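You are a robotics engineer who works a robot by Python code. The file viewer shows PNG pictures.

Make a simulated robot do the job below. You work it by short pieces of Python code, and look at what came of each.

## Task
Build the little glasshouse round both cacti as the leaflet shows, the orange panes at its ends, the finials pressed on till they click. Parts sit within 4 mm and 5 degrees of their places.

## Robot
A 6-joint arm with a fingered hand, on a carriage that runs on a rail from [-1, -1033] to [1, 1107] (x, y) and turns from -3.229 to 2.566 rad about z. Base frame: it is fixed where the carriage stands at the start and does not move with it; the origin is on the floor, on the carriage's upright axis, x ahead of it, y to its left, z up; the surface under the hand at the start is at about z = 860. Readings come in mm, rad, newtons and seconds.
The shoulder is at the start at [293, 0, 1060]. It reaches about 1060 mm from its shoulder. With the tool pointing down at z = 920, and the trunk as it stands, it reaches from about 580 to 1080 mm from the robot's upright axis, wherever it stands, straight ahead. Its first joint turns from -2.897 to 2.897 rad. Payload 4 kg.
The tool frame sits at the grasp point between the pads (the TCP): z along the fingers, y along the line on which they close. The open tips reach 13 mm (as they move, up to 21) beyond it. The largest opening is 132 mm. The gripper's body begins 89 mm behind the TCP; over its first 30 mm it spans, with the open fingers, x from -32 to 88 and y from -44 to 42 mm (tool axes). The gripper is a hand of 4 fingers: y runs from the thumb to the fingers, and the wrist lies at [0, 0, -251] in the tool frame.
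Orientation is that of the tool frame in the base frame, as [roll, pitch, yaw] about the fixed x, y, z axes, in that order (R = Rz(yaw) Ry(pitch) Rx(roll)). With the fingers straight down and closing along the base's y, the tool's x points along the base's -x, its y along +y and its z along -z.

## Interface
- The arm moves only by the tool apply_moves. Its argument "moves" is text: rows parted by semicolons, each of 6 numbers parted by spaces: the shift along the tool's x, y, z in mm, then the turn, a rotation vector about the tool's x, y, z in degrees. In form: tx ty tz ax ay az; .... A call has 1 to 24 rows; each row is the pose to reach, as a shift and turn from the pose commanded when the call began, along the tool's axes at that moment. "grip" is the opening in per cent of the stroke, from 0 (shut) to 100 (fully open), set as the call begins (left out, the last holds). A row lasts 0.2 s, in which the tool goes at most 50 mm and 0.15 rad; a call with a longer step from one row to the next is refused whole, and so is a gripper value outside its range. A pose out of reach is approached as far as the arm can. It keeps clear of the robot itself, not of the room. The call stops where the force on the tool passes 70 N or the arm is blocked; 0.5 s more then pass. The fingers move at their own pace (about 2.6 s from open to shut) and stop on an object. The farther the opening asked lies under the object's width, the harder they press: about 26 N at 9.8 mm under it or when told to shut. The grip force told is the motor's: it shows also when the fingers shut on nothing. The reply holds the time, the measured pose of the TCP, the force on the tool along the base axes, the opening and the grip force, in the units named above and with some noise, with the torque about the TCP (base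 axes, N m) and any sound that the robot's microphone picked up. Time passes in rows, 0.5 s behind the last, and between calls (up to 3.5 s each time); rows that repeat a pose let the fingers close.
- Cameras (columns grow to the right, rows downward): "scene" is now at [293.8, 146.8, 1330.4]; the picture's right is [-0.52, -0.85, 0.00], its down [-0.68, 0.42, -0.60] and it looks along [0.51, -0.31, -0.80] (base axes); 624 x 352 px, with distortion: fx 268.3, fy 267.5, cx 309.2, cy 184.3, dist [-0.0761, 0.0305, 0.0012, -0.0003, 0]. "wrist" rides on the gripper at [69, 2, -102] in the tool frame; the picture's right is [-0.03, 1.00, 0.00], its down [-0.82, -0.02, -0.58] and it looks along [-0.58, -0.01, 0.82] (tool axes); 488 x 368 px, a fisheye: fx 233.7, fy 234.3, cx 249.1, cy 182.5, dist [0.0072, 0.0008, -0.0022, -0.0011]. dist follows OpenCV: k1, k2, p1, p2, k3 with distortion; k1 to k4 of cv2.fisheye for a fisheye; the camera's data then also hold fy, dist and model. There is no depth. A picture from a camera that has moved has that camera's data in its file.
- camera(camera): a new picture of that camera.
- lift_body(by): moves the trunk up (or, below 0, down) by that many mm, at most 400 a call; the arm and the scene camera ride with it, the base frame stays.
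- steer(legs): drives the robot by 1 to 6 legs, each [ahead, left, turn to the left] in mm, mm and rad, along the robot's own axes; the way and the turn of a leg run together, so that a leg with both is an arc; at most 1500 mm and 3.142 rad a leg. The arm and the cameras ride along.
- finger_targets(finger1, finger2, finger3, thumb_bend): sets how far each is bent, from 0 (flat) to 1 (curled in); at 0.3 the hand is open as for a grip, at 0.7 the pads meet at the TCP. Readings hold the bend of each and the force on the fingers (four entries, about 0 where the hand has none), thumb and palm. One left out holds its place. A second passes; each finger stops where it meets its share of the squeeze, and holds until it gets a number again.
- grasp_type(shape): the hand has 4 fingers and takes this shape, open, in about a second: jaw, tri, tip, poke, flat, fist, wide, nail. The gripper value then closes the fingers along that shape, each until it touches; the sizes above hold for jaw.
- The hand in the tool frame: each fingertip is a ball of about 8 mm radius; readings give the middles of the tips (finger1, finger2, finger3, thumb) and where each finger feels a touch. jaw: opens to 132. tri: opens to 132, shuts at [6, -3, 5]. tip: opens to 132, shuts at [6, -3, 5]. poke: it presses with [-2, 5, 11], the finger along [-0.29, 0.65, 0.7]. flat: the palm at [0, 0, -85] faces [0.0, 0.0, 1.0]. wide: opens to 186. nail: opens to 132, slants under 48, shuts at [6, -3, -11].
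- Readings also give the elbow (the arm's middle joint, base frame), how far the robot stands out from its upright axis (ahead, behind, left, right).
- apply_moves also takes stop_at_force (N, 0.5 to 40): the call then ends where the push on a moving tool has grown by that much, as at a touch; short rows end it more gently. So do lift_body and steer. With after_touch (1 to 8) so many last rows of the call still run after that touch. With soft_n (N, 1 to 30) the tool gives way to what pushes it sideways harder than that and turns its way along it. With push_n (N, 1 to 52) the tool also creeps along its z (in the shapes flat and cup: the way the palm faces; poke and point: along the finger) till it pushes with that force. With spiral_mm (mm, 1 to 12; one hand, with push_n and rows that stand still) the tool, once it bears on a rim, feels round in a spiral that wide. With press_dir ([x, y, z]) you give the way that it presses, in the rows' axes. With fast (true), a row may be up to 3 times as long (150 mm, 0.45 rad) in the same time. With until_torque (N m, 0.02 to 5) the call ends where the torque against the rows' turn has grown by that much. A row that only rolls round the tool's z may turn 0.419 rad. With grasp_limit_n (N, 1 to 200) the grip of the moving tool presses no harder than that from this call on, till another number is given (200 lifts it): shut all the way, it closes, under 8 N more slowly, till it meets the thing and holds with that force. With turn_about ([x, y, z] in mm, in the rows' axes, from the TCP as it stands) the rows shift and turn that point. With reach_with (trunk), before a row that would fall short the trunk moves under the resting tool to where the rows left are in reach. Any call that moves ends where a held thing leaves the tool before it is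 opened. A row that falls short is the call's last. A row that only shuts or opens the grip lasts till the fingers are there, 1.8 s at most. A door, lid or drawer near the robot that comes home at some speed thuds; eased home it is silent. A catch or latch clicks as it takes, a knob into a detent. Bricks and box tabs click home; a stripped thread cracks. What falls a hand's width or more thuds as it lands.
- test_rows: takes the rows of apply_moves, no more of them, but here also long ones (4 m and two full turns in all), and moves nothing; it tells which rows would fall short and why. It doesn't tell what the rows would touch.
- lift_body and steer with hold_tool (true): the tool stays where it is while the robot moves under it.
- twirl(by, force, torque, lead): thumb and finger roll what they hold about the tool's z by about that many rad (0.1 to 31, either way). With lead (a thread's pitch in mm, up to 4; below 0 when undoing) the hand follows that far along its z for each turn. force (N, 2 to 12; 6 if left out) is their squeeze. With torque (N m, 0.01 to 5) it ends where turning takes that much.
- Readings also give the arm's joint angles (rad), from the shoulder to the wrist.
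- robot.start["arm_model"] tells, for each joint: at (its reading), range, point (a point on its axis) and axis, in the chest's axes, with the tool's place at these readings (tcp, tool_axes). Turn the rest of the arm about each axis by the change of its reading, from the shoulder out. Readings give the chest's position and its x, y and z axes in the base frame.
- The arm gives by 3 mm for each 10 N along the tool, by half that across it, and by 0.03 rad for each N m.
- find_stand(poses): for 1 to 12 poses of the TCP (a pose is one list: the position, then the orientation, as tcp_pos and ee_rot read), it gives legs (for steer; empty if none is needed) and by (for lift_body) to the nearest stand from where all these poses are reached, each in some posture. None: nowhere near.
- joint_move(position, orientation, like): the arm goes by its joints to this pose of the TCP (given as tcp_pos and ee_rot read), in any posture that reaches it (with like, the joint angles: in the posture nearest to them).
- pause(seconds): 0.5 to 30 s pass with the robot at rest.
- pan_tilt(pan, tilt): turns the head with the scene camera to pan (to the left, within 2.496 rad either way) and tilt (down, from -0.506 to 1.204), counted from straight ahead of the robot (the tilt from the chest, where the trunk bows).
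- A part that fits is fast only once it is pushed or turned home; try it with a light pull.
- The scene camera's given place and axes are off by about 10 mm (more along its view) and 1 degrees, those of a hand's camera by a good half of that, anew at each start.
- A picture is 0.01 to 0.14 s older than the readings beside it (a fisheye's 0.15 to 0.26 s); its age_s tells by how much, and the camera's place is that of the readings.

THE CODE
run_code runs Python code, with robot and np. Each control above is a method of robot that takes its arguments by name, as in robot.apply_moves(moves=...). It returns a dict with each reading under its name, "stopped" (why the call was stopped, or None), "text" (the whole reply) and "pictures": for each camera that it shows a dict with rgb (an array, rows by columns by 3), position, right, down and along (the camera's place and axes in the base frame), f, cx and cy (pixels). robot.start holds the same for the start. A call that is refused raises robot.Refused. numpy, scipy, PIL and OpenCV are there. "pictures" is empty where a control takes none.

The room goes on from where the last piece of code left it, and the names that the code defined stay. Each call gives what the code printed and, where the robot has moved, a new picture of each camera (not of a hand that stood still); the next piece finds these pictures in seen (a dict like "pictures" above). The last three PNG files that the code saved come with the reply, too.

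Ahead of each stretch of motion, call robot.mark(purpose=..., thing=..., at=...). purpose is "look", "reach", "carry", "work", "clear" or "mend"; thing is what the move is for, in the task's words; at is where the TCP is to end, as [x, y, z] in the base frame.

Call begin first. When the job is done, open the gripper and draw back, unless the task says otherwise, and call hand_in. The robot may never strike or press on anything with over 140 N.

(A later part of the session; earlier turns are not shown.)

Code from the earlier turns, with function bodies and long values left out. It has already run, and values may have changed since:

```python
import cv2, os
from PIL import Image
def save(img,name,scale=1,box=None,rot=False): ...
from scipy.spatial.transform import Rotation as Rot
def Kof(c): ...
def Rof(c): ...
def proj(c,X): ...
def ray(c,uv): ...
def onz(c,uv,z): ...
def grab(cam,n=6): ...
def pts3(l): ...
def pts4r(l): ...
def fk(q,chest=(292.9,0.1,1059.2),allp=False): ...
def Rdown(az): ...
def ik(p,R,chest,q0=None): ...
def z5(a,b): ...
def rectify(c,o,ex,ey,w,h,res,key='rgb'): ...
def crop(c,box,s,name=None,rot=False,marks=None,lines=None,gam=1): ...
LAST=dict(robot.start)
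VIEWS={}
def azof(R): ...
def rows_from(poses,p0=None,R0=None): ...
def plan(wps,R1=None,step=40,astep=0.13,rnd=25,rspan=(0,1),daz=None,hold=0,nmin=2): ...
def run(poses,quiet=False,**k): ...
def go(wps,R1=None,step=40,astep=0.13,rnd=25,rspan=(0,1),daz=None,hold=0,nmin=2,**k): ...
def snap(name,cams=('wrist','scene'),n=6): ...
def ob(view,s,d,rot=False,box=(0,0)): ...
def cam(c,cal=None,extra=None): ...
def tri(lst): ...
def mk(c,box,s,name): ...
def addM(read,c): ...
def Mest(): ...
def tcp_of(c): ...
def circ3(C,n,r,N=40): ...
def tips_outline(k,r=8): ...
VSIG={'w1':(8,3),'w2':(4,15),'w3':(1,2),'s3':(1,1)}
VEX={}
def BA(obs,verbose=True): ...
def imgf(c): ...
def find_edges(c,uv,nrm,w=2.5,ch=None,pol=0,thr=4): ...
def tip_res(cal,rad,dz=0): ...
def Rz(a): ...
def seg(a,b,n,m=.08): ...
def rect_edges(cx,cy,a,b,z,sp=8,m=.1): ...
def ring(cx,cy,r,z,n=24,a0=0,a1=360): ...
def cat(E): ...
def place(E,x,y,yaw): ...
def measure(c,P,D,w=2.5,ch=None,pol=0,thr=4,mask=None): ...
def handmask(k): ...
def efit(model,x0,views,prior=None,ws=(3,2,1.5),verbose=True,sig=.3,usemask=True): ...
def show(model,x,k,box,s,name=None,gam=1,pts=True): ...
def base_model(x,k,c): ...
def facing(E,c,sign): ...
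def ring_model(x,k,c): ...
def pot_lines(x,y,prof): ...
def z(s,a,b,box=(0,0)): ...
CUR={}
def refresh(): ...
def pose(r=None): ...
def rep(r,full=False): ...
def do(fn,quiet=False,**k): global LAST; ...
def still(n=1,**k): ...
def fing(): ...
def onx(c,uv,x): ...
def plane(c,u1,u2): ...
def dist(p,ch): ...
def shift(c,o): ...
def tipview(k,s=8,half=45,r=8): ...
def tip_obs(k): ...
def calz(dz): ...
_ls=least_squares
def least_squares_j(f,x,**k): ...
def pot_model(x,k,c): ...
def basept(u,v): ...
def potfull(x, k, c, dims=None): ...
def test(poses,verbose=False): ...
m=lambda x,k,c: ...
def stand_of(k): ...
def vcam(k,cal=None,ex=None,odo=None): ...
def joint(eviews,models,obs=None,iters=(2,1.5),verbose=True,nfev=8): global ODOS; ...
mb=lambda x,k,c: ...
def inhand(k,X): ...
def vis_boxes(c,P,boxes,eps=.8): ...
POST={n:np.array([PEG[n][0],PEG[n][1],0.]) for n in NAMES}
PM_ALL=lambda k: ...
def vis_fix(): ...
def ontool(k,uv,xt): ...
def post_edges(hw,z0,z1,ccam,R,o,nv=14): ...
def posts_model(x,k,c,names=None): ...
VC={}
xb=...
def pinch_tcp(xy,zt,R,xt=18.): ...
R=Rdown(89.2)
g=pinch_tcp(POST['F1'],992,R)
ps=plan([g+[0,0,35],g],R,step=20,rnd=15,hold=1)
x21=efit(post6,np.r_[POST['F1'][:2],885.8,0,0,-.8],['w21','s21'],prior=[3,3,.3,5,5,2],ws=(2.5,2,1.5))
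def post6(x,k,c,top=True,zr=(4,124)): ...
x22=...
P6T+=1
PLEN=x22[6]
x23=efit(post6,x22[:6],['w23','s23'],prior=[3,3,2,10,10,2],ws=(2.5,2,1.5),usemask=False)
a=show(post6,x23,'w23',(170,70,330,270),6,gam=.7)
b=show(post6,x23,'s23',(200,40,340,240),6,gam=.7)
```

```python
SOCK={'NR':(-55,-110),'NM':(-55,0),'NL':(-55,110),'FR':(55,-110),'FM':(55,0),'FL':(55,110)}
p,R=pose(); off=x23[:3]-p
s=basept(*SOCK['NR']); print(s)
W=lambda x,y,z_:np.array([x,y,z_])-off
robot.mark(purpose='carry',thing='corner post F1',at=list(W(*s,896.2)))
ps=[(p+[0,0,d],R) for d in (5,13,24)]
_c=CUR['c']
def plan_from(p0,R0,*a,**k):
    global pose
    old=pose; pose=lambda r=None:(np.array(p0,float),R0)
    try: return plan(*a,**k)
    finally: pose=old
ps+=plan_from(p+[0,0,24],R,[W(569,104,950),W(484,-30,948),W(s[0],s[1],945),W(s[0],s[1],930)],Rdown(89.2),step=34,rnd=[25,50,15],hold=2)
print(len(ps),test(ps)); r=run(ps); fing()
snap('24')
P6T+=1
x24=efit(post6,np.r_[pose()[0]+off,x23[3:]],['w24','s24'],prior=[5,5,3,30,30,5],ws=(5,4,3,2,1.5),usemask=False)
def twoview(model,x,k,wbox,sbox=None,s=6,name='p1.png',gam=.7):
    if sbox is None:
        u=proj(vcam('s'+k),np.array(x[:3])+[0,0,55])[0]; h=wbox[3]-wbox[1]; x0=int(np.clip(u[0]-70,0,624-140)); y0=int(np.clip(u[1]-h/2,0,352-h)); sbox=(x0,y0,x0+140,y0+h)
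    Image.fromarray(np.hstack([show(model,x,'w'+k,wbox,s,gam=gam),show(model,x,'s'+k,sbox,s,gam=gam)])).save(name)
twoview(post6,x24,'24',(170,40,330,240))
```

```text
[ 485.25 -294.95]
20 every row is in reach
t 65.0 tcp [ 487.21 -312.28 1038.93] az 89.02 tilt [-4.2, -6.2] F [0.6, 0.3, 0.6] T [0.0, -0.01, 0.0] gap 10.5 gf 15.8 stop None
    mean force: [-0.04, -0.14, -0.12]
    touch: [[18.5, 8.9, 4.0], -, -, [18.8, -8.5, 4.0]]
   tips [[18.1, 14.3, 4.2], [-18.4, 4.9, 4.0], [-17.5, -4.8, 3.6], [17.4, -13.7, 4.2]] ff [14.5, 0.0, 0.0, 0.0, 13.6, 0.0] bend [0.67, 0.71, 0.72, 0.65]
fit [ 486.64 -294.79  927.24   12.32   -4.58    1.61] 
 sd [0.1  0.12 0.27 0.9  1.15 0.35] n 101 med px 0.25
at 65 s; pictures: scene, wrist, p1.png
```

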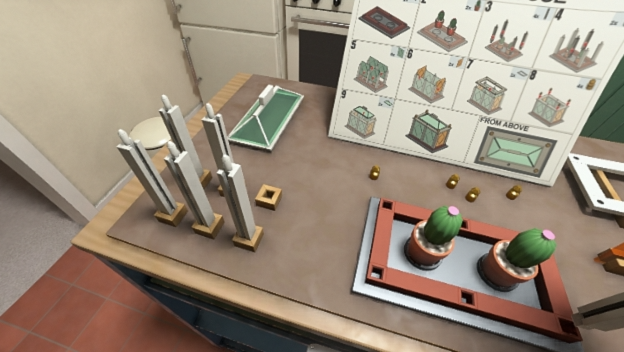

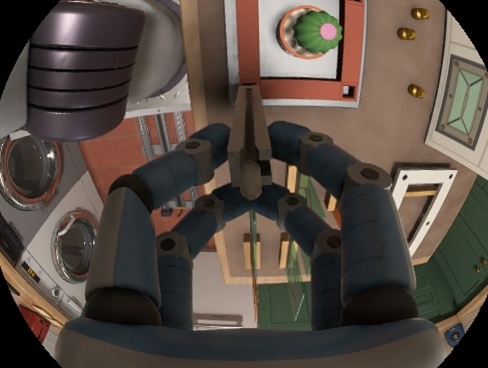

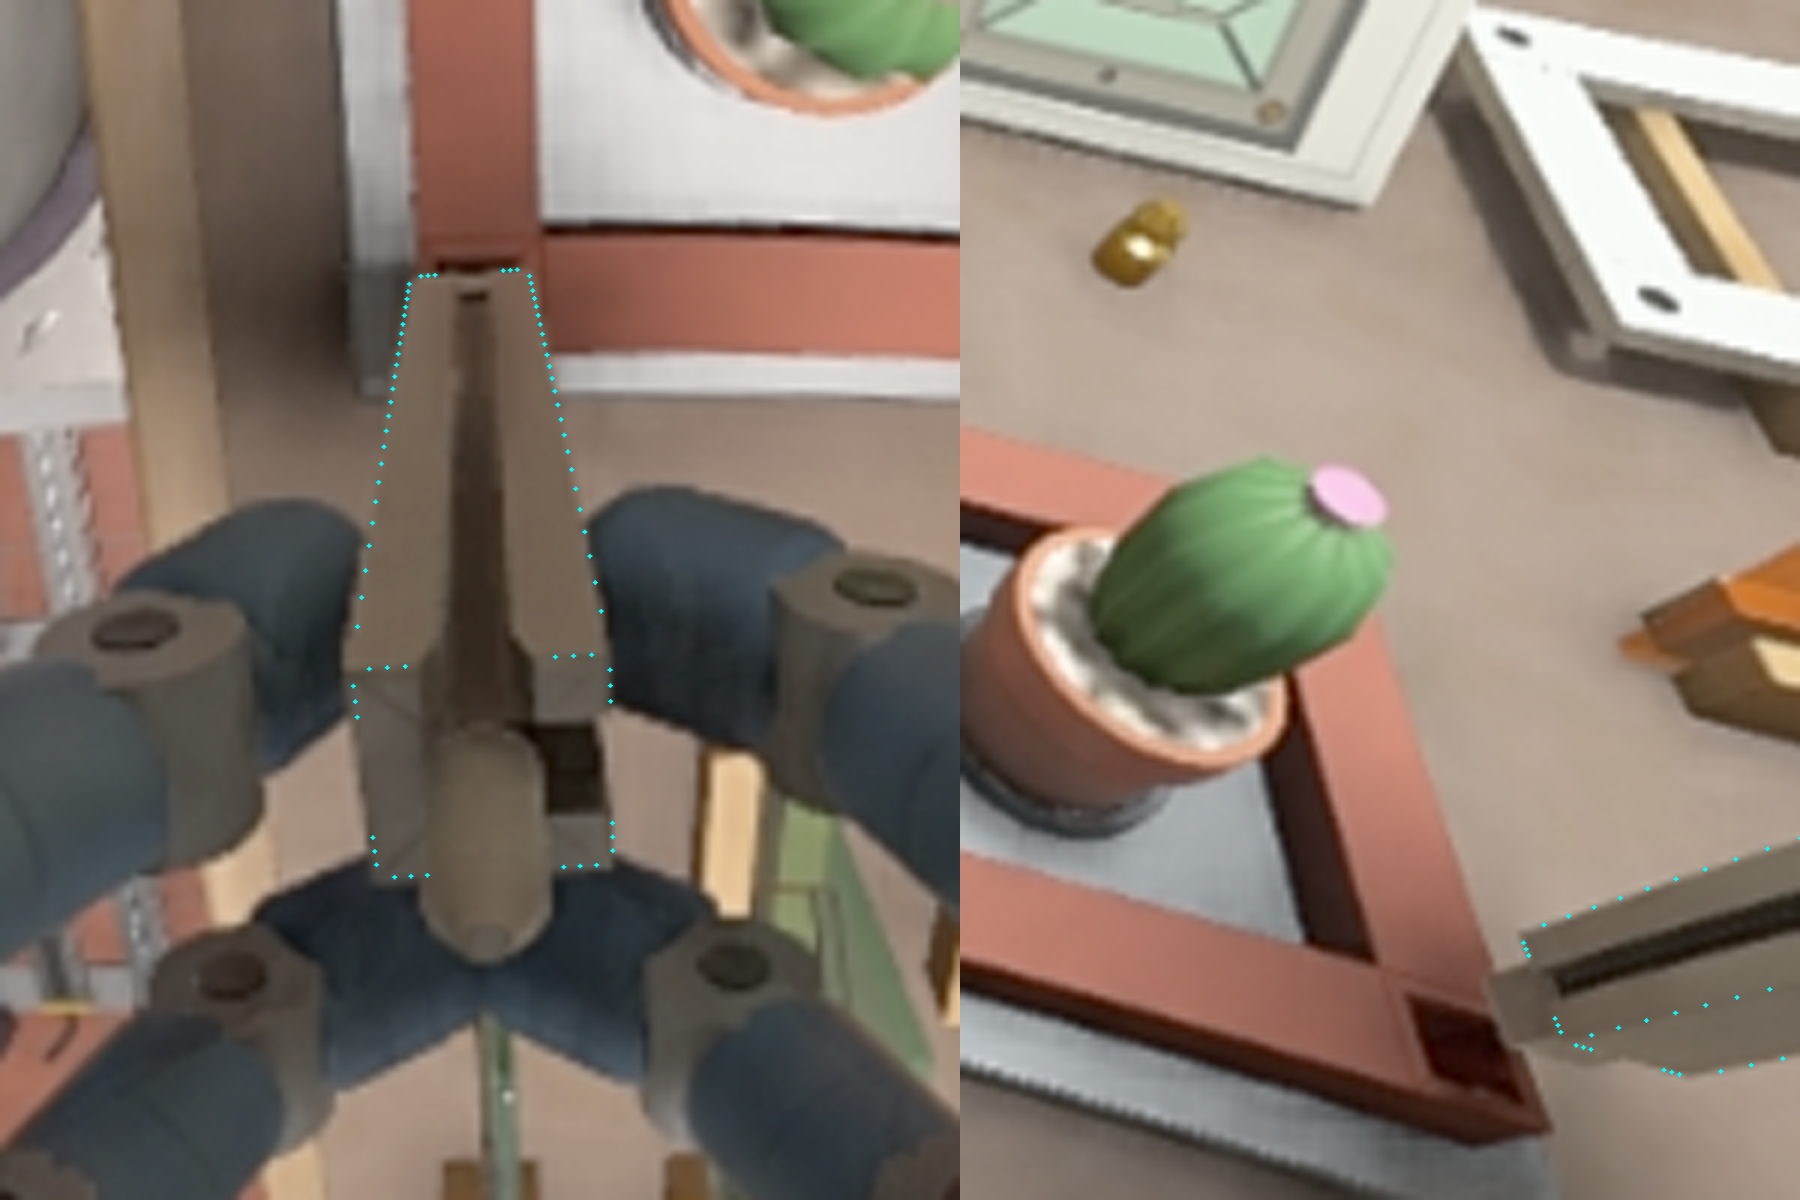

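```python
def Rpost(x): return Rot.from_rotvec([-x[4]/1000,x[3]/1000,0]).as_matrix()@Rz(x[5])
def post_in_hand(k,x):
    p,R=tcp_of(VIEWS['w'+k]); return R.T@(x[:3]-p),R.T@Rpost(x)
def post_from_hand(o,Rr,p=None,R=None):
    if p is None: p,R=pose()
    Rw=R@Rr; zz=Rw[:,2]; lean=np.array([zz[0],zz[1]])*1000
    yaw=np.degrees(np.arctan2(Rw[1,0],Rw[0,0])); return np.r_[p+R@o,lean,yaw]
def local_base(k,verbose=True,cams='ws'):
    out={}
    for cm in cams:
        out[cm]=efit(mb,xb[:3],[cm+k],prior=[3]*3,ws=(2,1.5,1.2),verbose=False)
        if verbose: print('   base in',cm+k,out[cm]-xb[:3])
    return out
def fit_post(k,x0,ws=(3,2,1.5,1.2),prior=(4,4,3,25,25,4),views=None,verbose=True):
    global P6T; P6T+=1
    return efit(post6,x0[:6],views or ['w'+k],prior=list(prior),ws=ws,usemask=False,verbose=verbose)
def hand_for_post(x,target,yaw):
    p,R=pose(); C=Rz(yaw)@Rpost(x).T
    return np.array(target)+C@(p-x[:3]),C@R
lb=local_base('24')
xw=fit_post('24',x24); xs=fit_post('24',xw,views=['s24'],prior=(2,2,2,5,5,.5))
c=vcam('s24'); im=rectify(c,(xw[0]+20,xw[1]+6,945),(-1,0,0),(0,0,-1),40,50,.08); im=(255*(im/255.)**.6).astype(np.uint8).copy()
for zz in range(900,945,5): cv2.putText(im,str(zz),(0,int((945-zz)/.08)+4),0,.5,(255,255,0),1)
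im2=rectify(vcam('w9'),(basept(-55,-110)[0]-20,basept(-55,-110)[1]+25,896.2),(1,0,0),(0,-1,0),40,50,.08)
im3=rectify(vcam('w18'),(basept(55,110)[0]-20,basept(55,110)[1]+25,896.2),(1,0,0),(0,-1,0),40,50,.08)
Image.fromarray(np.hstack([im,im2,im3])).save('p1.png')
```

```text
base in w24 [ 2.56 -1.93  0.04]
   base in s24 [ 0.25 -0.01  0.04]
fit [ 487.22 -294.17  929.92    6.07    1.9     2.17] 
 sd [0.12 0.13 0.3  1.09 1.39 0.33] n 74 med px 0.16
fit [ 486.06 -293.95  927.95    5.02    2.09    2.38] 
 sd [0.82 1.41 1.6  4.2  4.67 0.46] n 25 med px 0.08
at 65 s; pictures: p1.png
```

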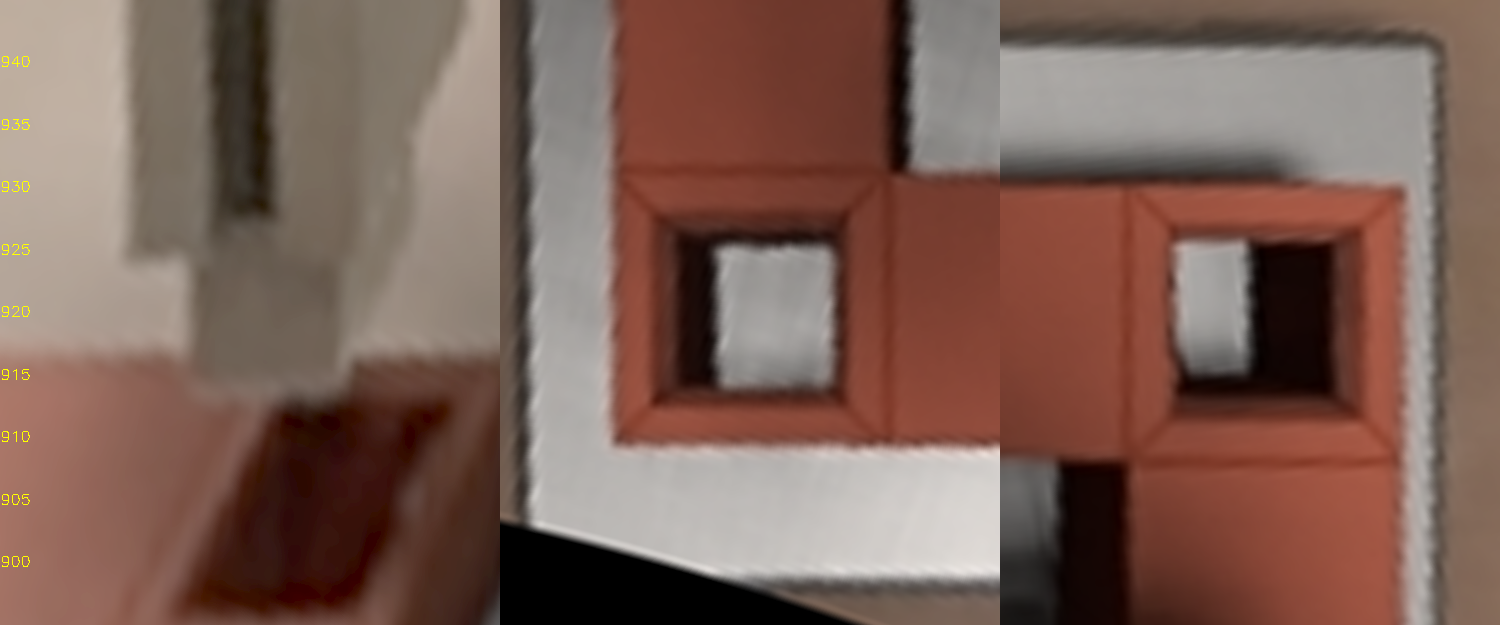

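```python
def fit_view(k,models,sig=(3,3,3,6,6,6),ws=(3,2,1.5,1.2),verbose=True,usemask=True):
    """refine VEX[k] against fixed models [(fn,x)]"""
    e=np.zeros(6)
    for w in ws:
        c=vcam(k,ex=e); PP=[];EE=[];NN=[]
        for fn,x in models:
            for P,D,o in fn(x,k,c):
                ee,n,ok=measure(c,P,D,w=w,mask=handmask(k) if usemask else None,**o); PP.append(P[ok]);EE.append(ee[ok]);NN.append(n[ok])
        P=np.concatenate(PP);ee=np.concatenate(EE);n=np.concatenate(NN)
        s=_ls(lambda e:np.r_[((proj(vcam(k,ex=e),P)-ee)*n).sum(1)/.4,e/np.array(sig)],e,loss='cauchy'); e=s.x
    if verbose:
        c0=vcam(k,ex=np.zeros(6)); print('view',k,'dpos',Rof(c0)@e[:3],'drot',Rof(c0)@e[3:],'sd',np.sqrt(np.diag(np.linalg.inv(s.jac.T@s.jac))),'n',len(P),'med %.2f'%(.4*np.median(np.abs(s.fun[:-6]))))
    return e
e24=fit_view('w24',[(base_model,xb)])
a=show(base_model,xb,'w24',(200,0,380,130),8,gam=.7); VEX['w24']=e24; b=show(base_model,xb,'w24',(200,0,380,130),8,gam=.7)
Image.fromarray(np.vstack([a,b])).save('p1.png')
xw=fit_post('24',xw); print(basept(-55,-110))
for k in ('w19','w18','w9','w6','w22'): fit_view(k,[(base_model,xb)])
print(LAST['joint angles'],LAST['chest position'],LAST['chest axes'])
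```

```text
view w24 dpos [-1.77  0.46 -0.01] drot [ 5.47  2.79 -0.35] sd [1.14 1.07 0.88 4.78 3.94 2.45] n 89 med 0.12
fit [ 484.84 -292.52  929.66    8.8    -3.49    2.16] 
 sd [0.12 0.13 0.3  1.08 1.39 0.33] n 74 med px 0.17
[ 485.25 -294.95]
view w19 dpos [ 0.33 -0.04  0.75] drot [ 1.13  0.74 -1.56] sd [0.73 0.52 0.16 1.82 2.33 1.64] n 229 med 0.16
view w18 dpos [-0.83  0.71 -0.11] drot [ 0.28  1.92 -2.15] sd [0.42 0.17 0.08 0.9  2.11 1.26] n 150 med 0.17
view w9 dpos [0.18 0.53 0.52] drot [-3.8   1.94 -3.32] sd [0.51 0.42 0.14 2.15 2.55 2.26] n 88 med 0.19
view w6 dpos [ 1.08 -0.22  1.84] drot [ 2.43  3.95 -1.13] sd [1.26 1.45 1.13 4.82 3.87 3.62] n 72 med 0.11
view w22 dpos [-0.61  0.88  1.87] drot [ 5.19  0.48 -1.09] sd [0.81 0.64 0.83 2.2  2.54 2.02] n 174 med 0.18
[0.428, -0.56, 0.0, 2.318, -0.007, 1.386, -0.407] [318.8, -232.7, 940.4] [[1.0, 0.0018, 0.0], [-0.0018, 1.0, 0.0], [0.0, 0.0, 1.0]]
at 65 s; pictures: none, as the robot has not moved
```

```python
def post_check(k,sock,x0=None,verbose=True,extra=()):
    snap(k)
    VEX['w'+k]=fit_view('w'+k,[(base_model,xb)]+list(extra),verbose=verbose)
    x=fit_post(k,x0,verbose=False); s=basept(*SOCK[sock]); tip=x[:3]-Rpost(x)@[0,0,16]
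    print('   post',x,'tip err',tip[:2]-s,'tip z above rim %.1f'%(tip[2]-xb[8]))
    return x
def moved(x,p0,R0):
    p,R=pose(); C=R@R0.T; Rw=C@Rpost(x)
    return np.r_[p+C@(x[:3]-p0),Rw[:2,2]*1000,np.degrees(np.arctan2(Rw[1,0],Rw[0,0]))]
s=basept(*SOCK['NR']); p0,R0=pose()
p1,R1=hand_for_post(xw,[s[0],s[1],916.5],xb[2]); print(p1-p0)
r=go([p1],R1,step=8,hold=2)
x25=post_check('25','NR',moved(xw,p0,R0))
twoview(post6,x25,'25',(170,40,330,240))
```

```text
[ -1.39  -2.08 -13.08]
t 66.0 tcp [ 484.98 -314.2  1027.74] az 86.93 tilt [3.0, -4.4] F [-0.1, -0.2, 0.0] T [-0.03, 0.01, -0.01] gap 10.5 gf 16.1 stop None
    mean force: [-0.12, 0.15, -0.15]
    touch: [[18.9, 9.0, 3.7], -, -, [18.8, -8.8, 4.0]]
view w25 dpos [-1.23 -0.57 -0.88] drot [5.23 2.29 0.23] sd [1.05 1.02 0.84 4.77 3.73 2.52] n 89 med 0.13
   post [ 484.76 -295.45  917.67    1.07   -5.02    0.17] tip err [-0.51 -0.42] tip z above rim 5.4
at 66 s; pictures: scene, wrist, p1.png
```

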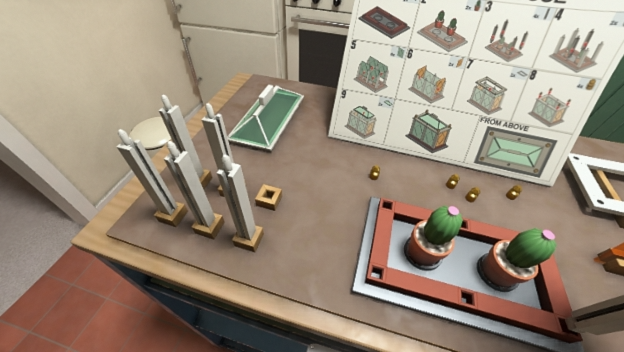

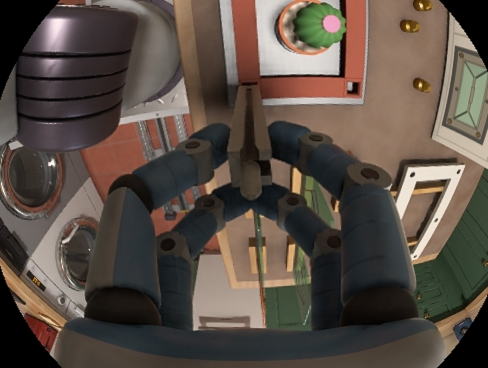

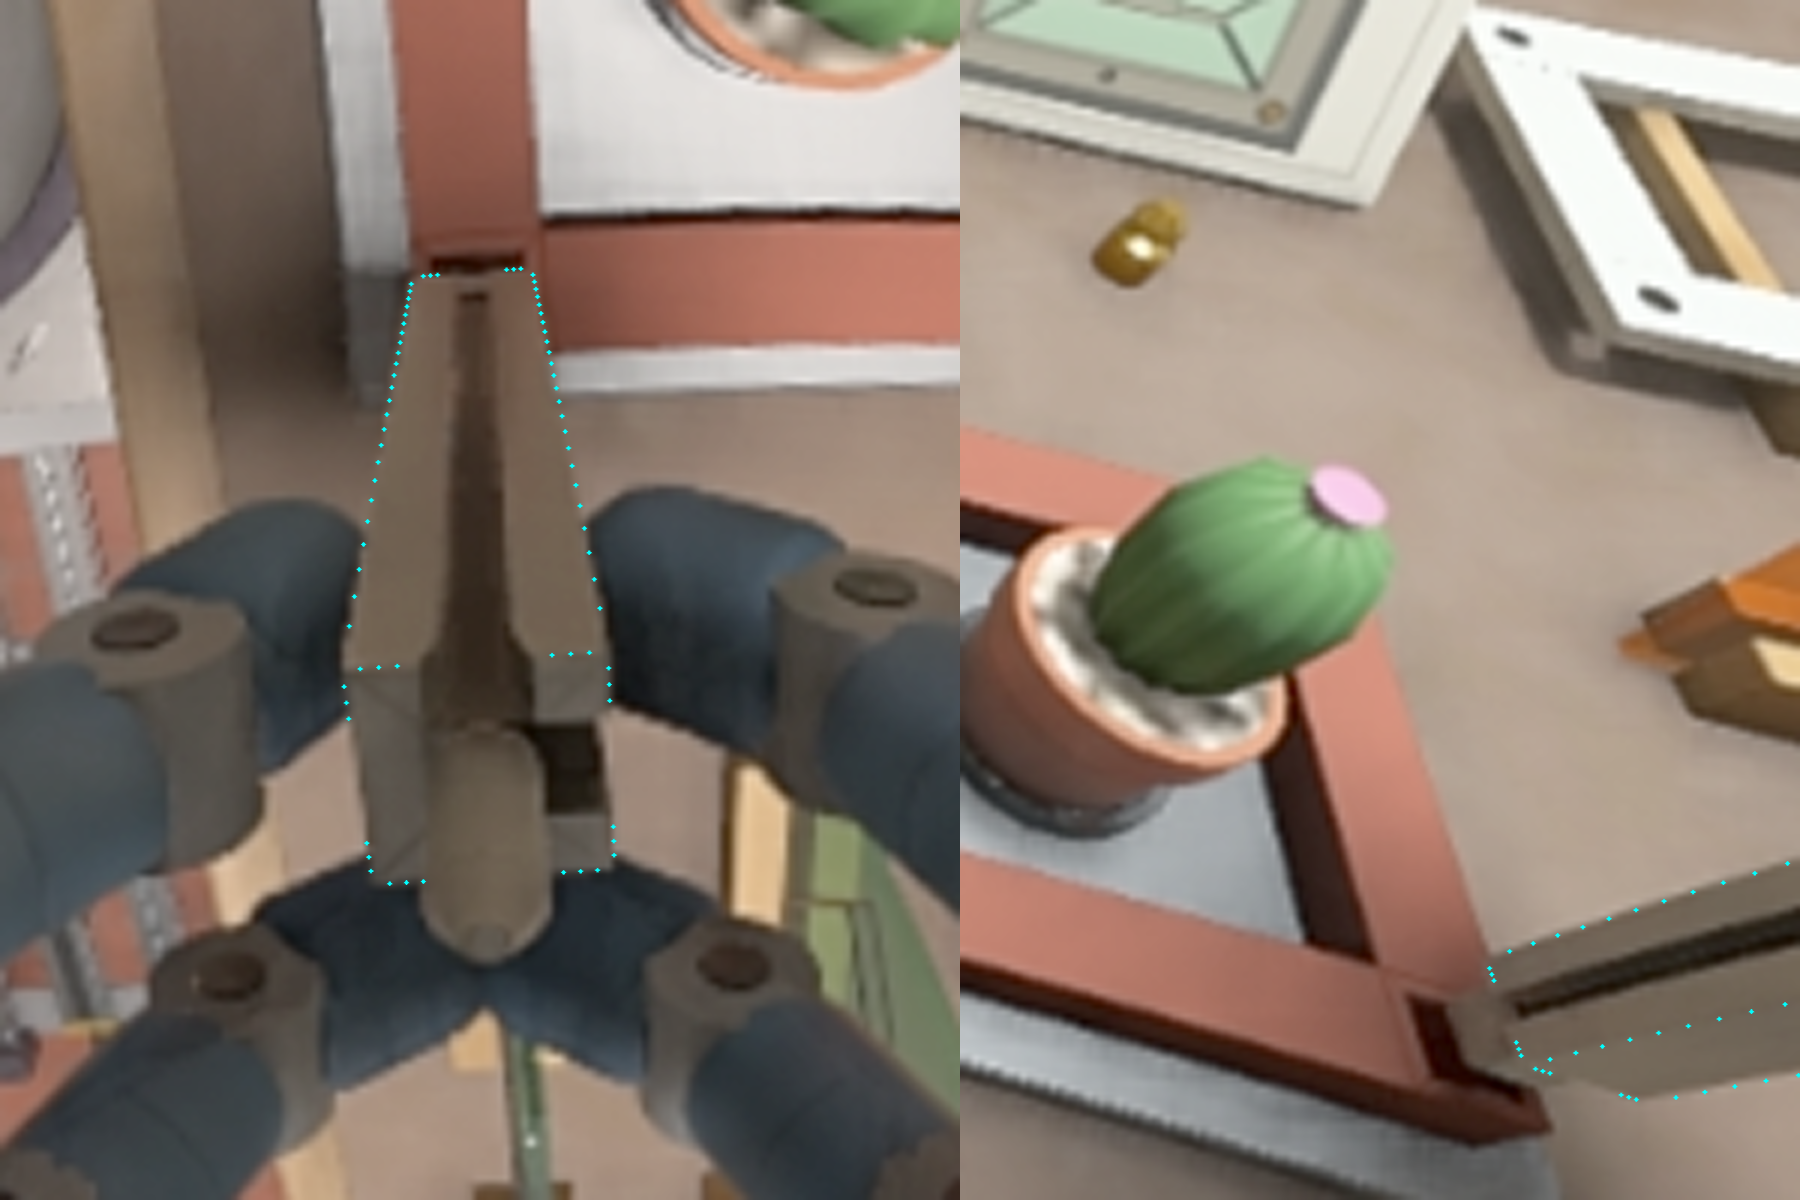

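```python
def insert_post(x,sock,f=6,extra=3.5):
    p,R=pose(); s=basept(*SOCK[sock]); tip=x[:3]-Rpost(x)@[0,0,16]; d=np.r_[s-tip[:2],0]; dz=x[2]-xb[8]
    robot.mark(purpose='work',thing='post into its socket',at=list(p+d-[0,0,dz]))
    n=int(np.ceil((dz+extra)/4.5))
    r=run([(p+d-[0,0,(dz+extra)*(i+1)/n],R) for i in range(n)],stop_at_force=f)
    print('   went down %.1f of %.1f'%(p[2]-pose()[0][2],dz)); return p,R
p0,R0=insert_post(x25,'NR'); fing()
x26=post_check('26','NR',moved(x25,p0,R0))
twoview(post6,x26,'26',(170,40,330,240))
```

```text
t 68.0 tcp [ 484.54 -313.12 1006.13] az 86.83 tilt [3.7, -1.8] F [0.4, -0.4, 1.2] T [0.02, 0.01, 0.0] gap 10.7 gf 16.0 stop stopped in row 6: the force on the tool changed by as much as was asked; the commanded pose now lies on the row's line, as far along as the tool got
    touch: [[18.9, 9.0, 3.9], -, -, [19.4, -9.0, 3.7]]
    stopped in row 6: the force on the tool changed by as much as was asked; the commanded pose now lies on the row's line, as far along as the tool got
   went down 21.6 of 21.4
   tips [[18.1, 14.3, 4.2], [-18.4, 4.9, 4.0], [-17.5, -4.8, 3.6], [17.4, -13.7, 4.2]] ff [16.1, 0.1, 0.0, 0.0, 14.6, 0.1] bend [0.67, 0.71, 0.72, 0.65]
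view w26 dpos [ 0.5  -0.56 -0.23] drot [2.89 5.13 1.28] sd [1.05 0.83 0.69 4.06 4.1  2.59] n 84 med 0.14
   post [ 485.53 -294.74  897.4     3.68   -3.25   -0.25] tip err [0.21 0.26] tip z above rim -14.8
at 68 s; pictures: scene, wrist, p1.png
```

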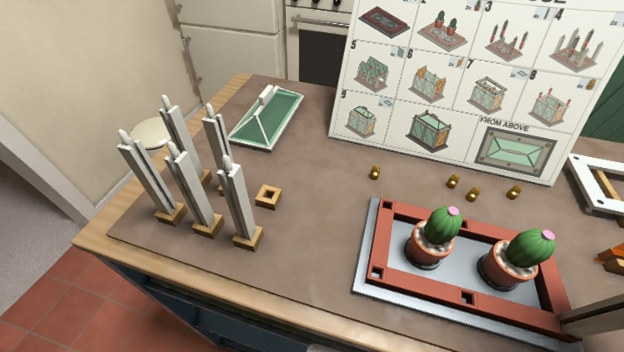

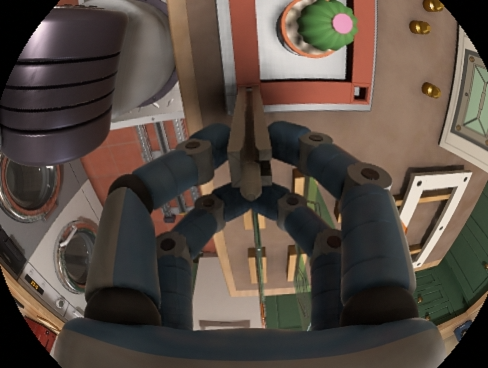

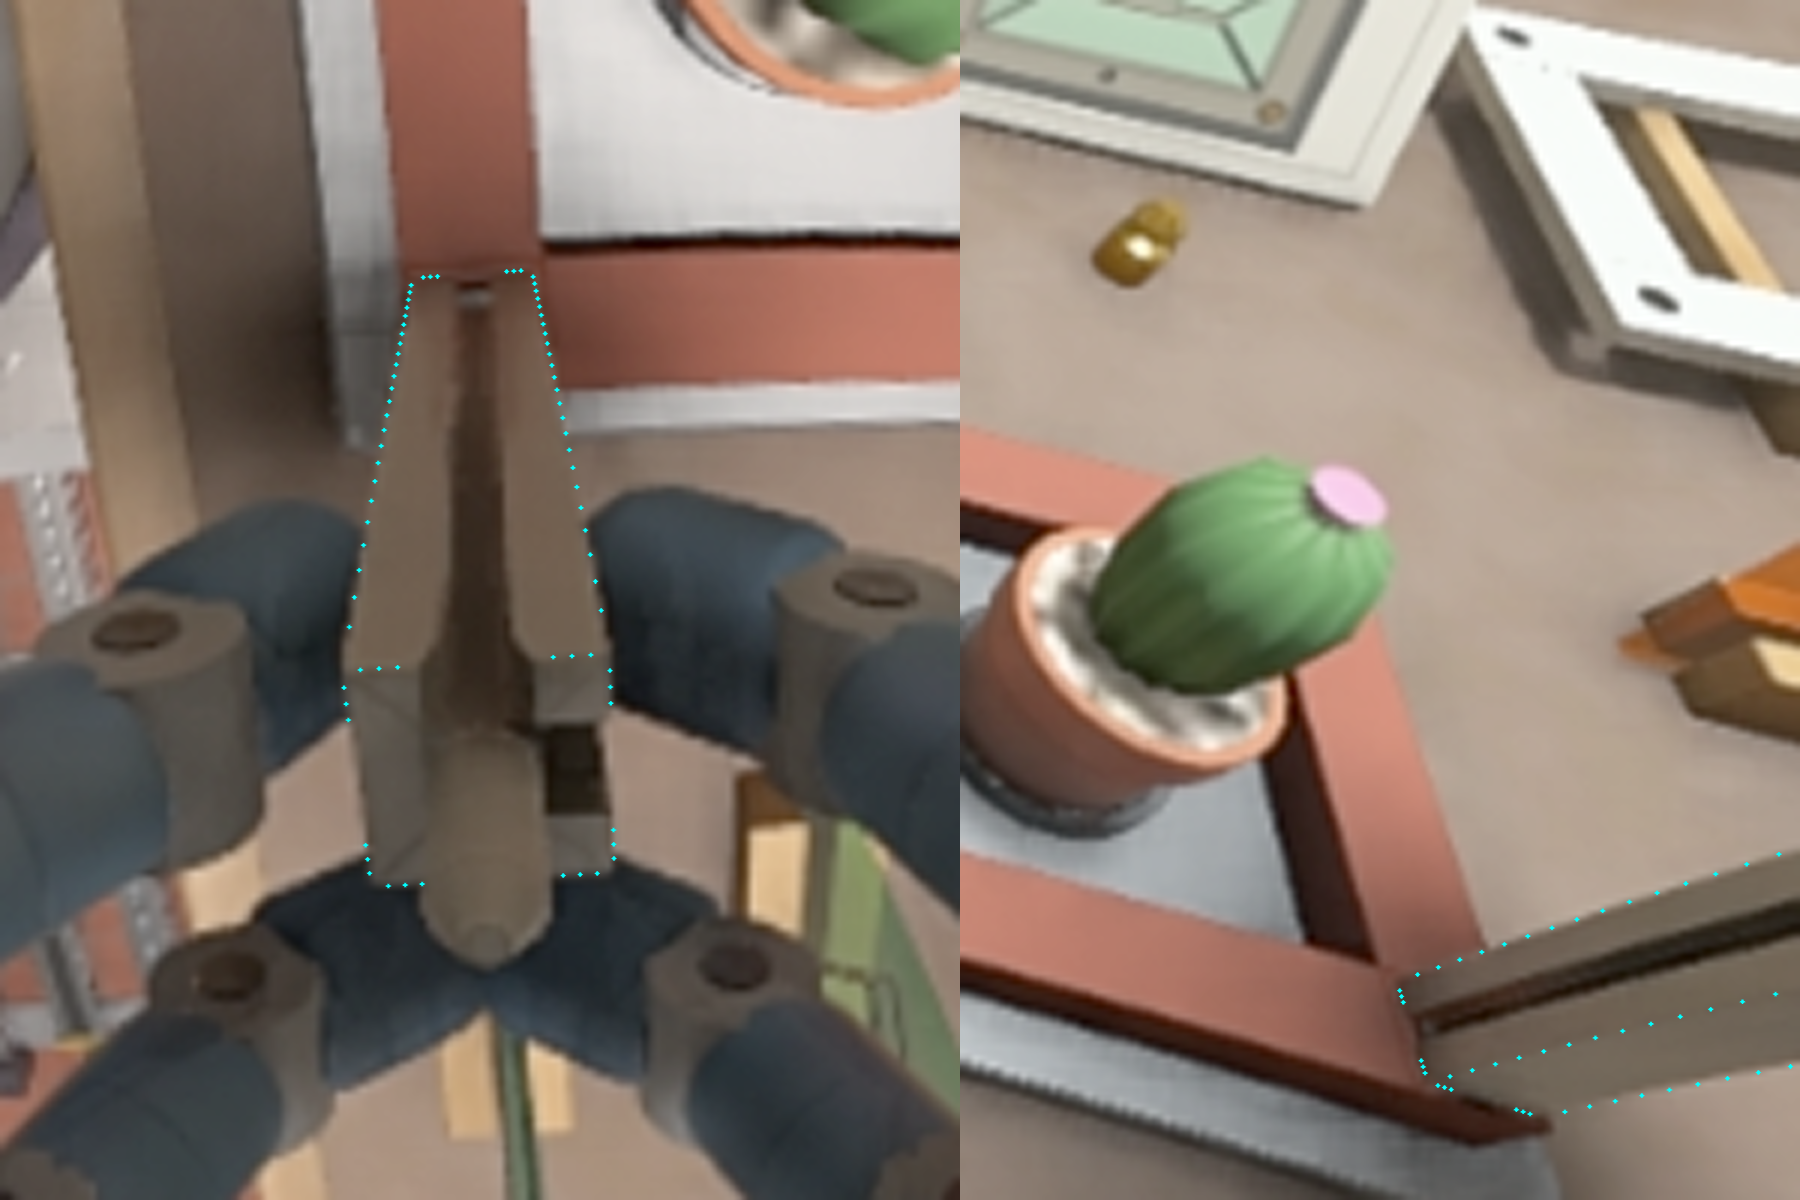

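```python
def release_and_go(name,thing,wps,R1,grip,up=62,rspan=(.15,.8),step=42,hold=2,last_step=None,daz=None,rnd=30):
    p,R=pose()
    robot.mark(purpose='clear',thing=name,at=list(p+[0,0,up]))
    r=run([(p,R)]+plan([p+[0,0,up]],R,step=26),grip=grip,quiet=True)
    robot.mark(purpose='reach',thing=thing,at=list(wps[-1]))
    ps=plan(wps,R1,step=step,astep=.145,rnd=rnd,rspan=rspan,hold=hold,daz=daz); t=test(ps[-24:]) if len(ps)<=24 else test(ps[::2][-24:])
    if not t.startswith('every'): print(t); return None
    return run(ps)
def pregrasp_check(k,n):
    snap(k); x=fit_post(k,np.r_[POST[n][:2],886.2,0,0,-.8],prior=(3,3,2,3,3,2),ws=(4,3,2,1.5,1.2),verbose=False)
    p,R=pose(); h=R.T@(x[:3]+[0,0,106]-p); print('   post',x,'in hand',h); return x,h
R=Rdown(89.2); g=pinch_tcp(POST['N1'],992,R)
r=release_and_go('corner post F1','corner post N1',[(486,-250,1085),(g[0],g[1],1080),g],R,28)
x27,h=pregrasp_check('27','N1')
twoview(post6,x27,'27',(170,60,330,260))
```

```text
t 74.0 tcp [495.07  84.89 993.64] az 89.13 tilt [0.2, -7.3] F [0.3, -1.0, 0.4] T [-0.02, 0.02, 0.0] gap 38.9 gf 0.1 stop None
    mean force: [-0.22, 0.6, -0.48]
   post [494.33 103.65 887.18  -2.49  -4.16  -0.19] in hand [18.75 -1.03  0.32]
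at 74 s; pictures: scene, wrist, p1.png
```

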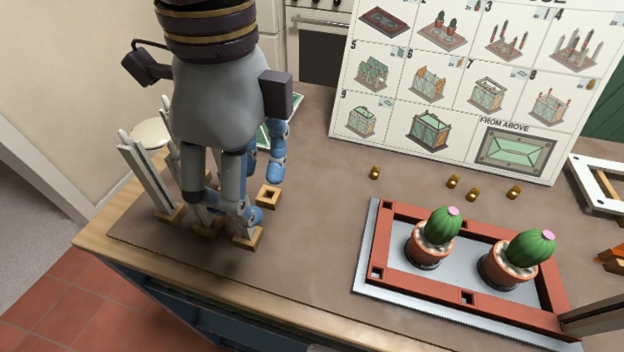

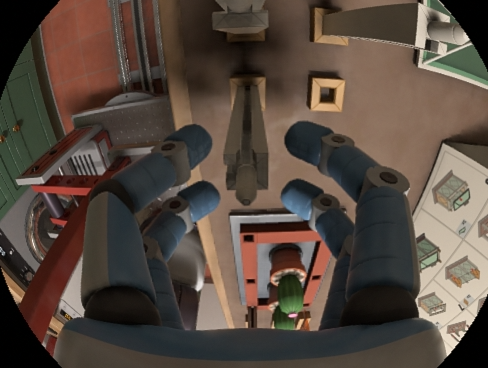

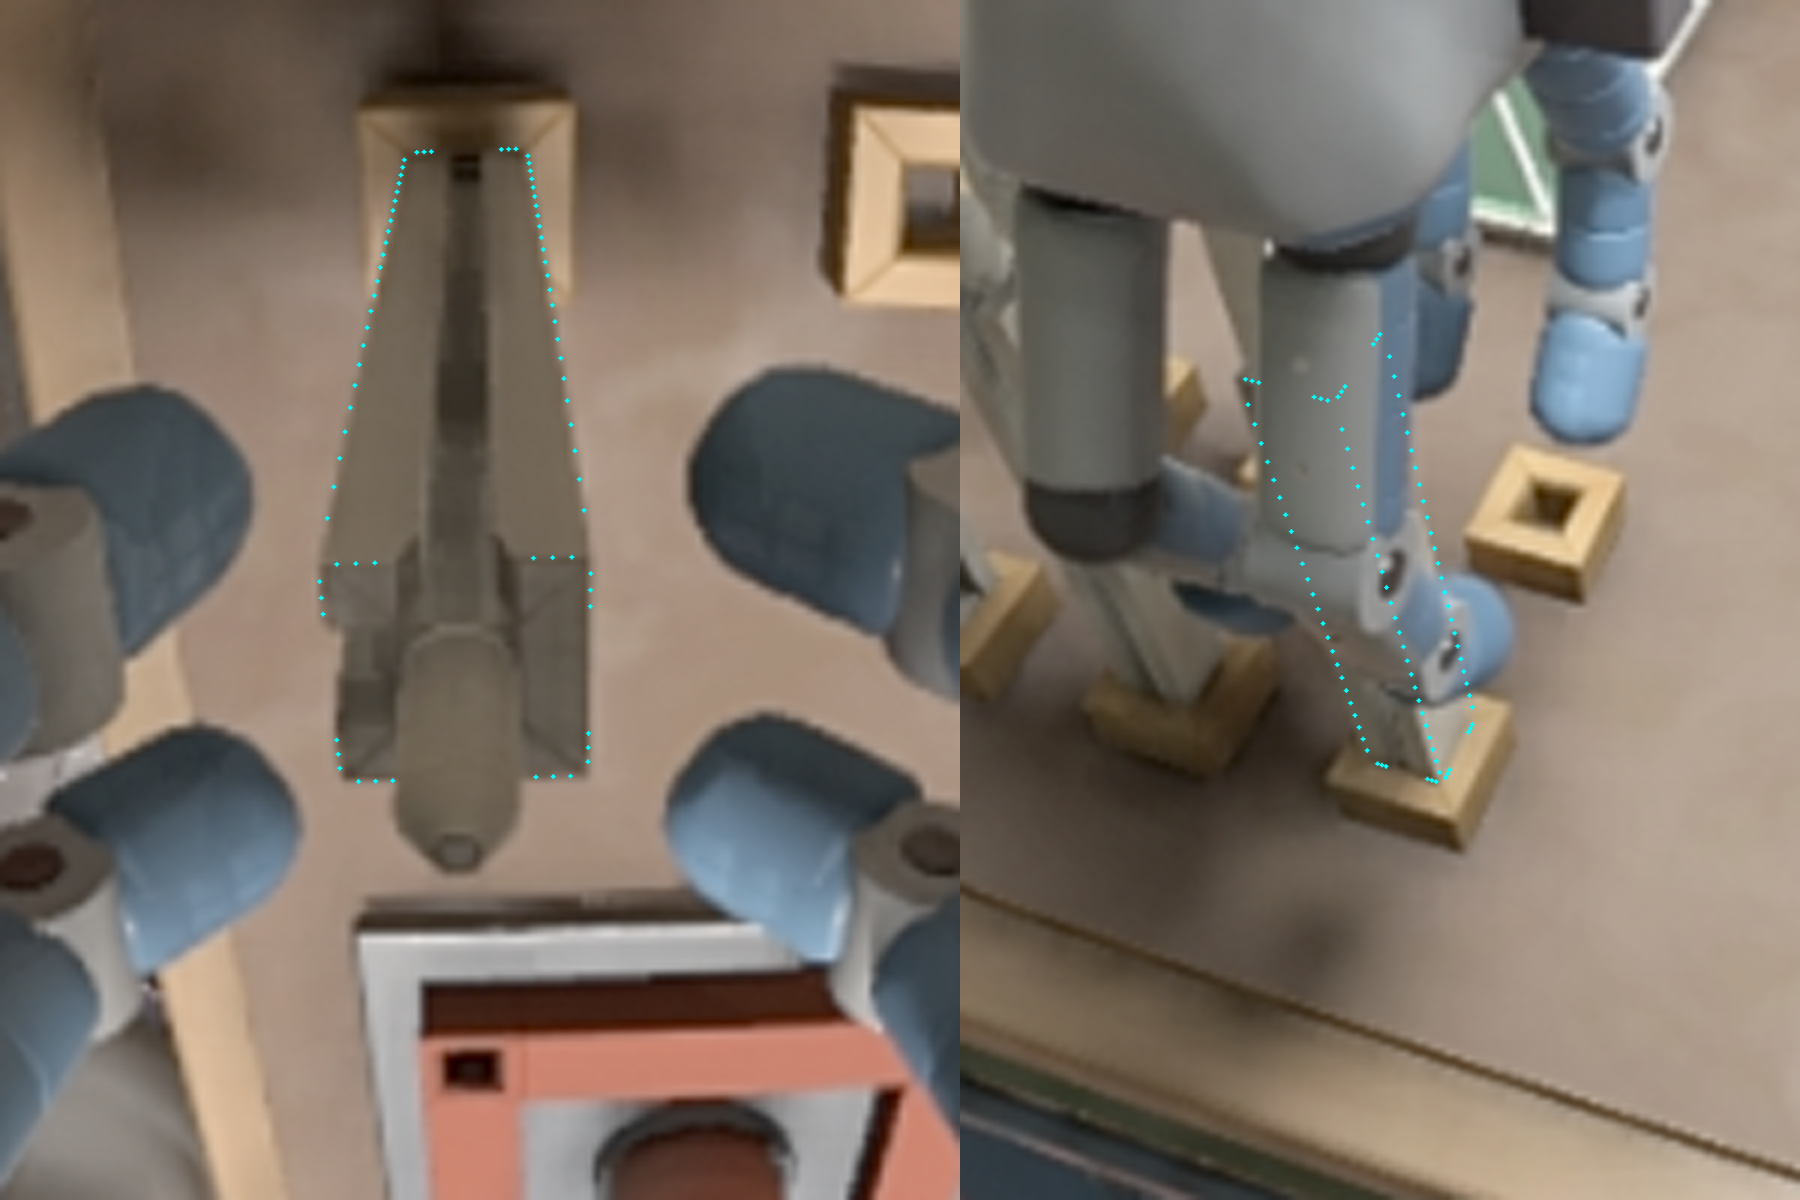

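```python
CMD={'pose':None}
_do=do
def do(fn,quiet=False,**k):
    CMD['pose']=None; return _do(fn,quiet=quiet,**k)
def origin(): return CMD['pose'] or pose()
def rows_from(poses,p0=None,R0=None):
    if p0 is None: p0,R0=origin()
    out=[]
    for p,R in poses:
        d=R0.T@(np.array(p)-p0); a=np.degrees(Rot.from_matrix(R0.T@R).as_rotvec())
        out.append(' '.join('%.2f'%v for v in np.r_[d,a]))
    return '; '.join(out)
_plan=plan
def plan(*a,start=None,**k):
    global pose
    st=start or origin(); old=pose; pose=lambda r=None:(np.array(st[0],float),st[1])
    try: return _plan(*a,**k)
    finally: pose=old
def run1(poses,quiet,**k):
    r=do(robot.apply_moves,quiet=True,moves=rows_from(poses),**k)
    bad=r['stopped'] or 'out of reach' in r['text']
    if not quiet or bad: rep(r)
    settled=len(poses)>1 and np.allclose(poses[-1][0],poses[-2][0]) and np.allclose(poses[-1][1],poses[-2][1])
    if not bad and not settled: CMD['pose']=(np.array(poses[-1][0],float),poses[-1][1])
    return r,bad
def run(poses,quiet=False,**k):
    while len(poses)>24:
        m_=min(20,len(poses)-5); r,bad=run1(poses[:m_],True,**k); poses=poses[m_:]
        if bad: return r
    return run1(poses,quiet,**k)[0]
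def reach_ok(ps):
    q=ps if len(ps)<=24 else [ps[i] for i in np.linspace(0,len(ps)-1,24).round().astype(int)]
    t=test(q)
    if not t.startswith('every'): print('NOT IN REACH:',t); return False
    return True
def pinch_post(k,x):
    r=still(4,grip=0,grasp_limit_n=16)
    if LAST['finger forces'][0]<10: r=still(2)
    fing(); snap(k); x=fit_post(k,x+[0,0,1.5,0,0,0],prior=(3,3,2,10,10,4),verbose=False); print('   post',x); return x
def carry_post(x,sock,route,dyaw=0,rspan=(.2,.85),zc=948,hover=924,thing='post'):
    p,R=pose(); o,Rr=R.T@(x[:3]-p),R.T@Rpost(x); s=basept(*SOCK[sock])
    R1=Rz(dyaw+xb[2])@Rr.T            # hand attitude that stands the post upright at its new yaw
    pts=[np.r_[x[:2],zc]]+[np.r_[q[0],q[1],q[2] if len(q)>2 else zc] for q in route]+[np.r_[s,min(zc,944)],np.r_[s,hover]]
    robot.mark(purpose='carry',thing=thing,at=list(np.r_[s,xb[8]]-R1@o))
    pp=[(x[:3]+[0,0,d],R) for d in (5,13,24)]
    pp+=plan(pts,R1,start=pp[-1],step=34,astep=.14,rnd=[20]+[45]*len(route)+[14],rspan=rspan,hold=2)
    ps=[(q-Rq@o,Rq) for q,Rq in pp]
    if not reach_ok(ps): return None
    print('rows',len(ps)); run(ps); fing(); return post_from_hand(o,Rr)
x28=pinch_post('28',x27)
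xg=carry_post(x28,'FR',[(598,-20)],thing='corner post N1')
x29=post_check('29','FR',xg)
twoview(post6,x29,'29',(170,40,330,240))
```

```text
t 76.3 tcp [495.06  84.84 993.7 ] az 89.14 tilt [0.2, -6.9] F [0.3, -0.2, 0.4] T [0.01, 0.03, 0.03] gap 11.9 gf 16.0 stop None
    mean force: [0.12, -0.02, -0.07]
    touch: [[18.3, 4.7, 4.4], -, -, [18.9, -12.6, 1.7]]
t 77.0 tcp [495.04  84.86 993.69] az 89.13 tilt [0.1, -6.9] F [-0.5, 0.1, 0.0] T [0.01, 0.02, -0.04] gap 10.2 gf 16.0 stop None
    mean force: [0.11, -0.15, -0.05]
    touch: [[18.3, 4.0, 4.3], -, -, [17.6, -12.9, 3.2]]
   tips [[18.2, 9.3, 3.0], [-17.6, 4.9, 5.4], [-18.1, -5.5, 4.7], [18.4, -14.4, 4.5]] ff [12.0, 0.0, 0.0, 0.0, 26.7, 0.1] bend [0.7, 0.71, 0.71, 0.65]
   post [493.   102.36 888.18   6.36   2.1    0.33]
rows 21
t 81.4 tcp [ 596.93 -314.82 1028.94] az 88.26 tilt [9.5, -2.0] F [-1.1, 0.5, -0.7] T [-0.03, 0.01, -0.02] gap 10.2 gf 16.1 stop None
    mean force: [-0.19, 0.27, -0.29]
    touch: [[17.6, 4.3, 4.4], -, -, [18.2, -12.0, 3.0]]
   tips [[18.2, 9.3, 3.0], [-17.6, 4.9, 5.4], [-18.1, -5.5, 4.7], [18.4, -14.4, 4.5]] ff [11.8, 0.0, 0.0, 0.0, 27.6, 0.0] bend [0.7, 0.71, 0.71, 0.65]
view w29 dpos [-1.59 -1.12  1.04] drot [ 2.47  0.11 -3.31] sd [1.14 0.94 0.78 4.15 3.96 2.86] n 82 med 0.14
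   post [ 593.71 -298.44  920.55   18.63   -2.18   -3.94] tip err [-1.84 -2.83] tip z above rim 8.3
at 81 s; pictures: scene, wrist, p1.png
```

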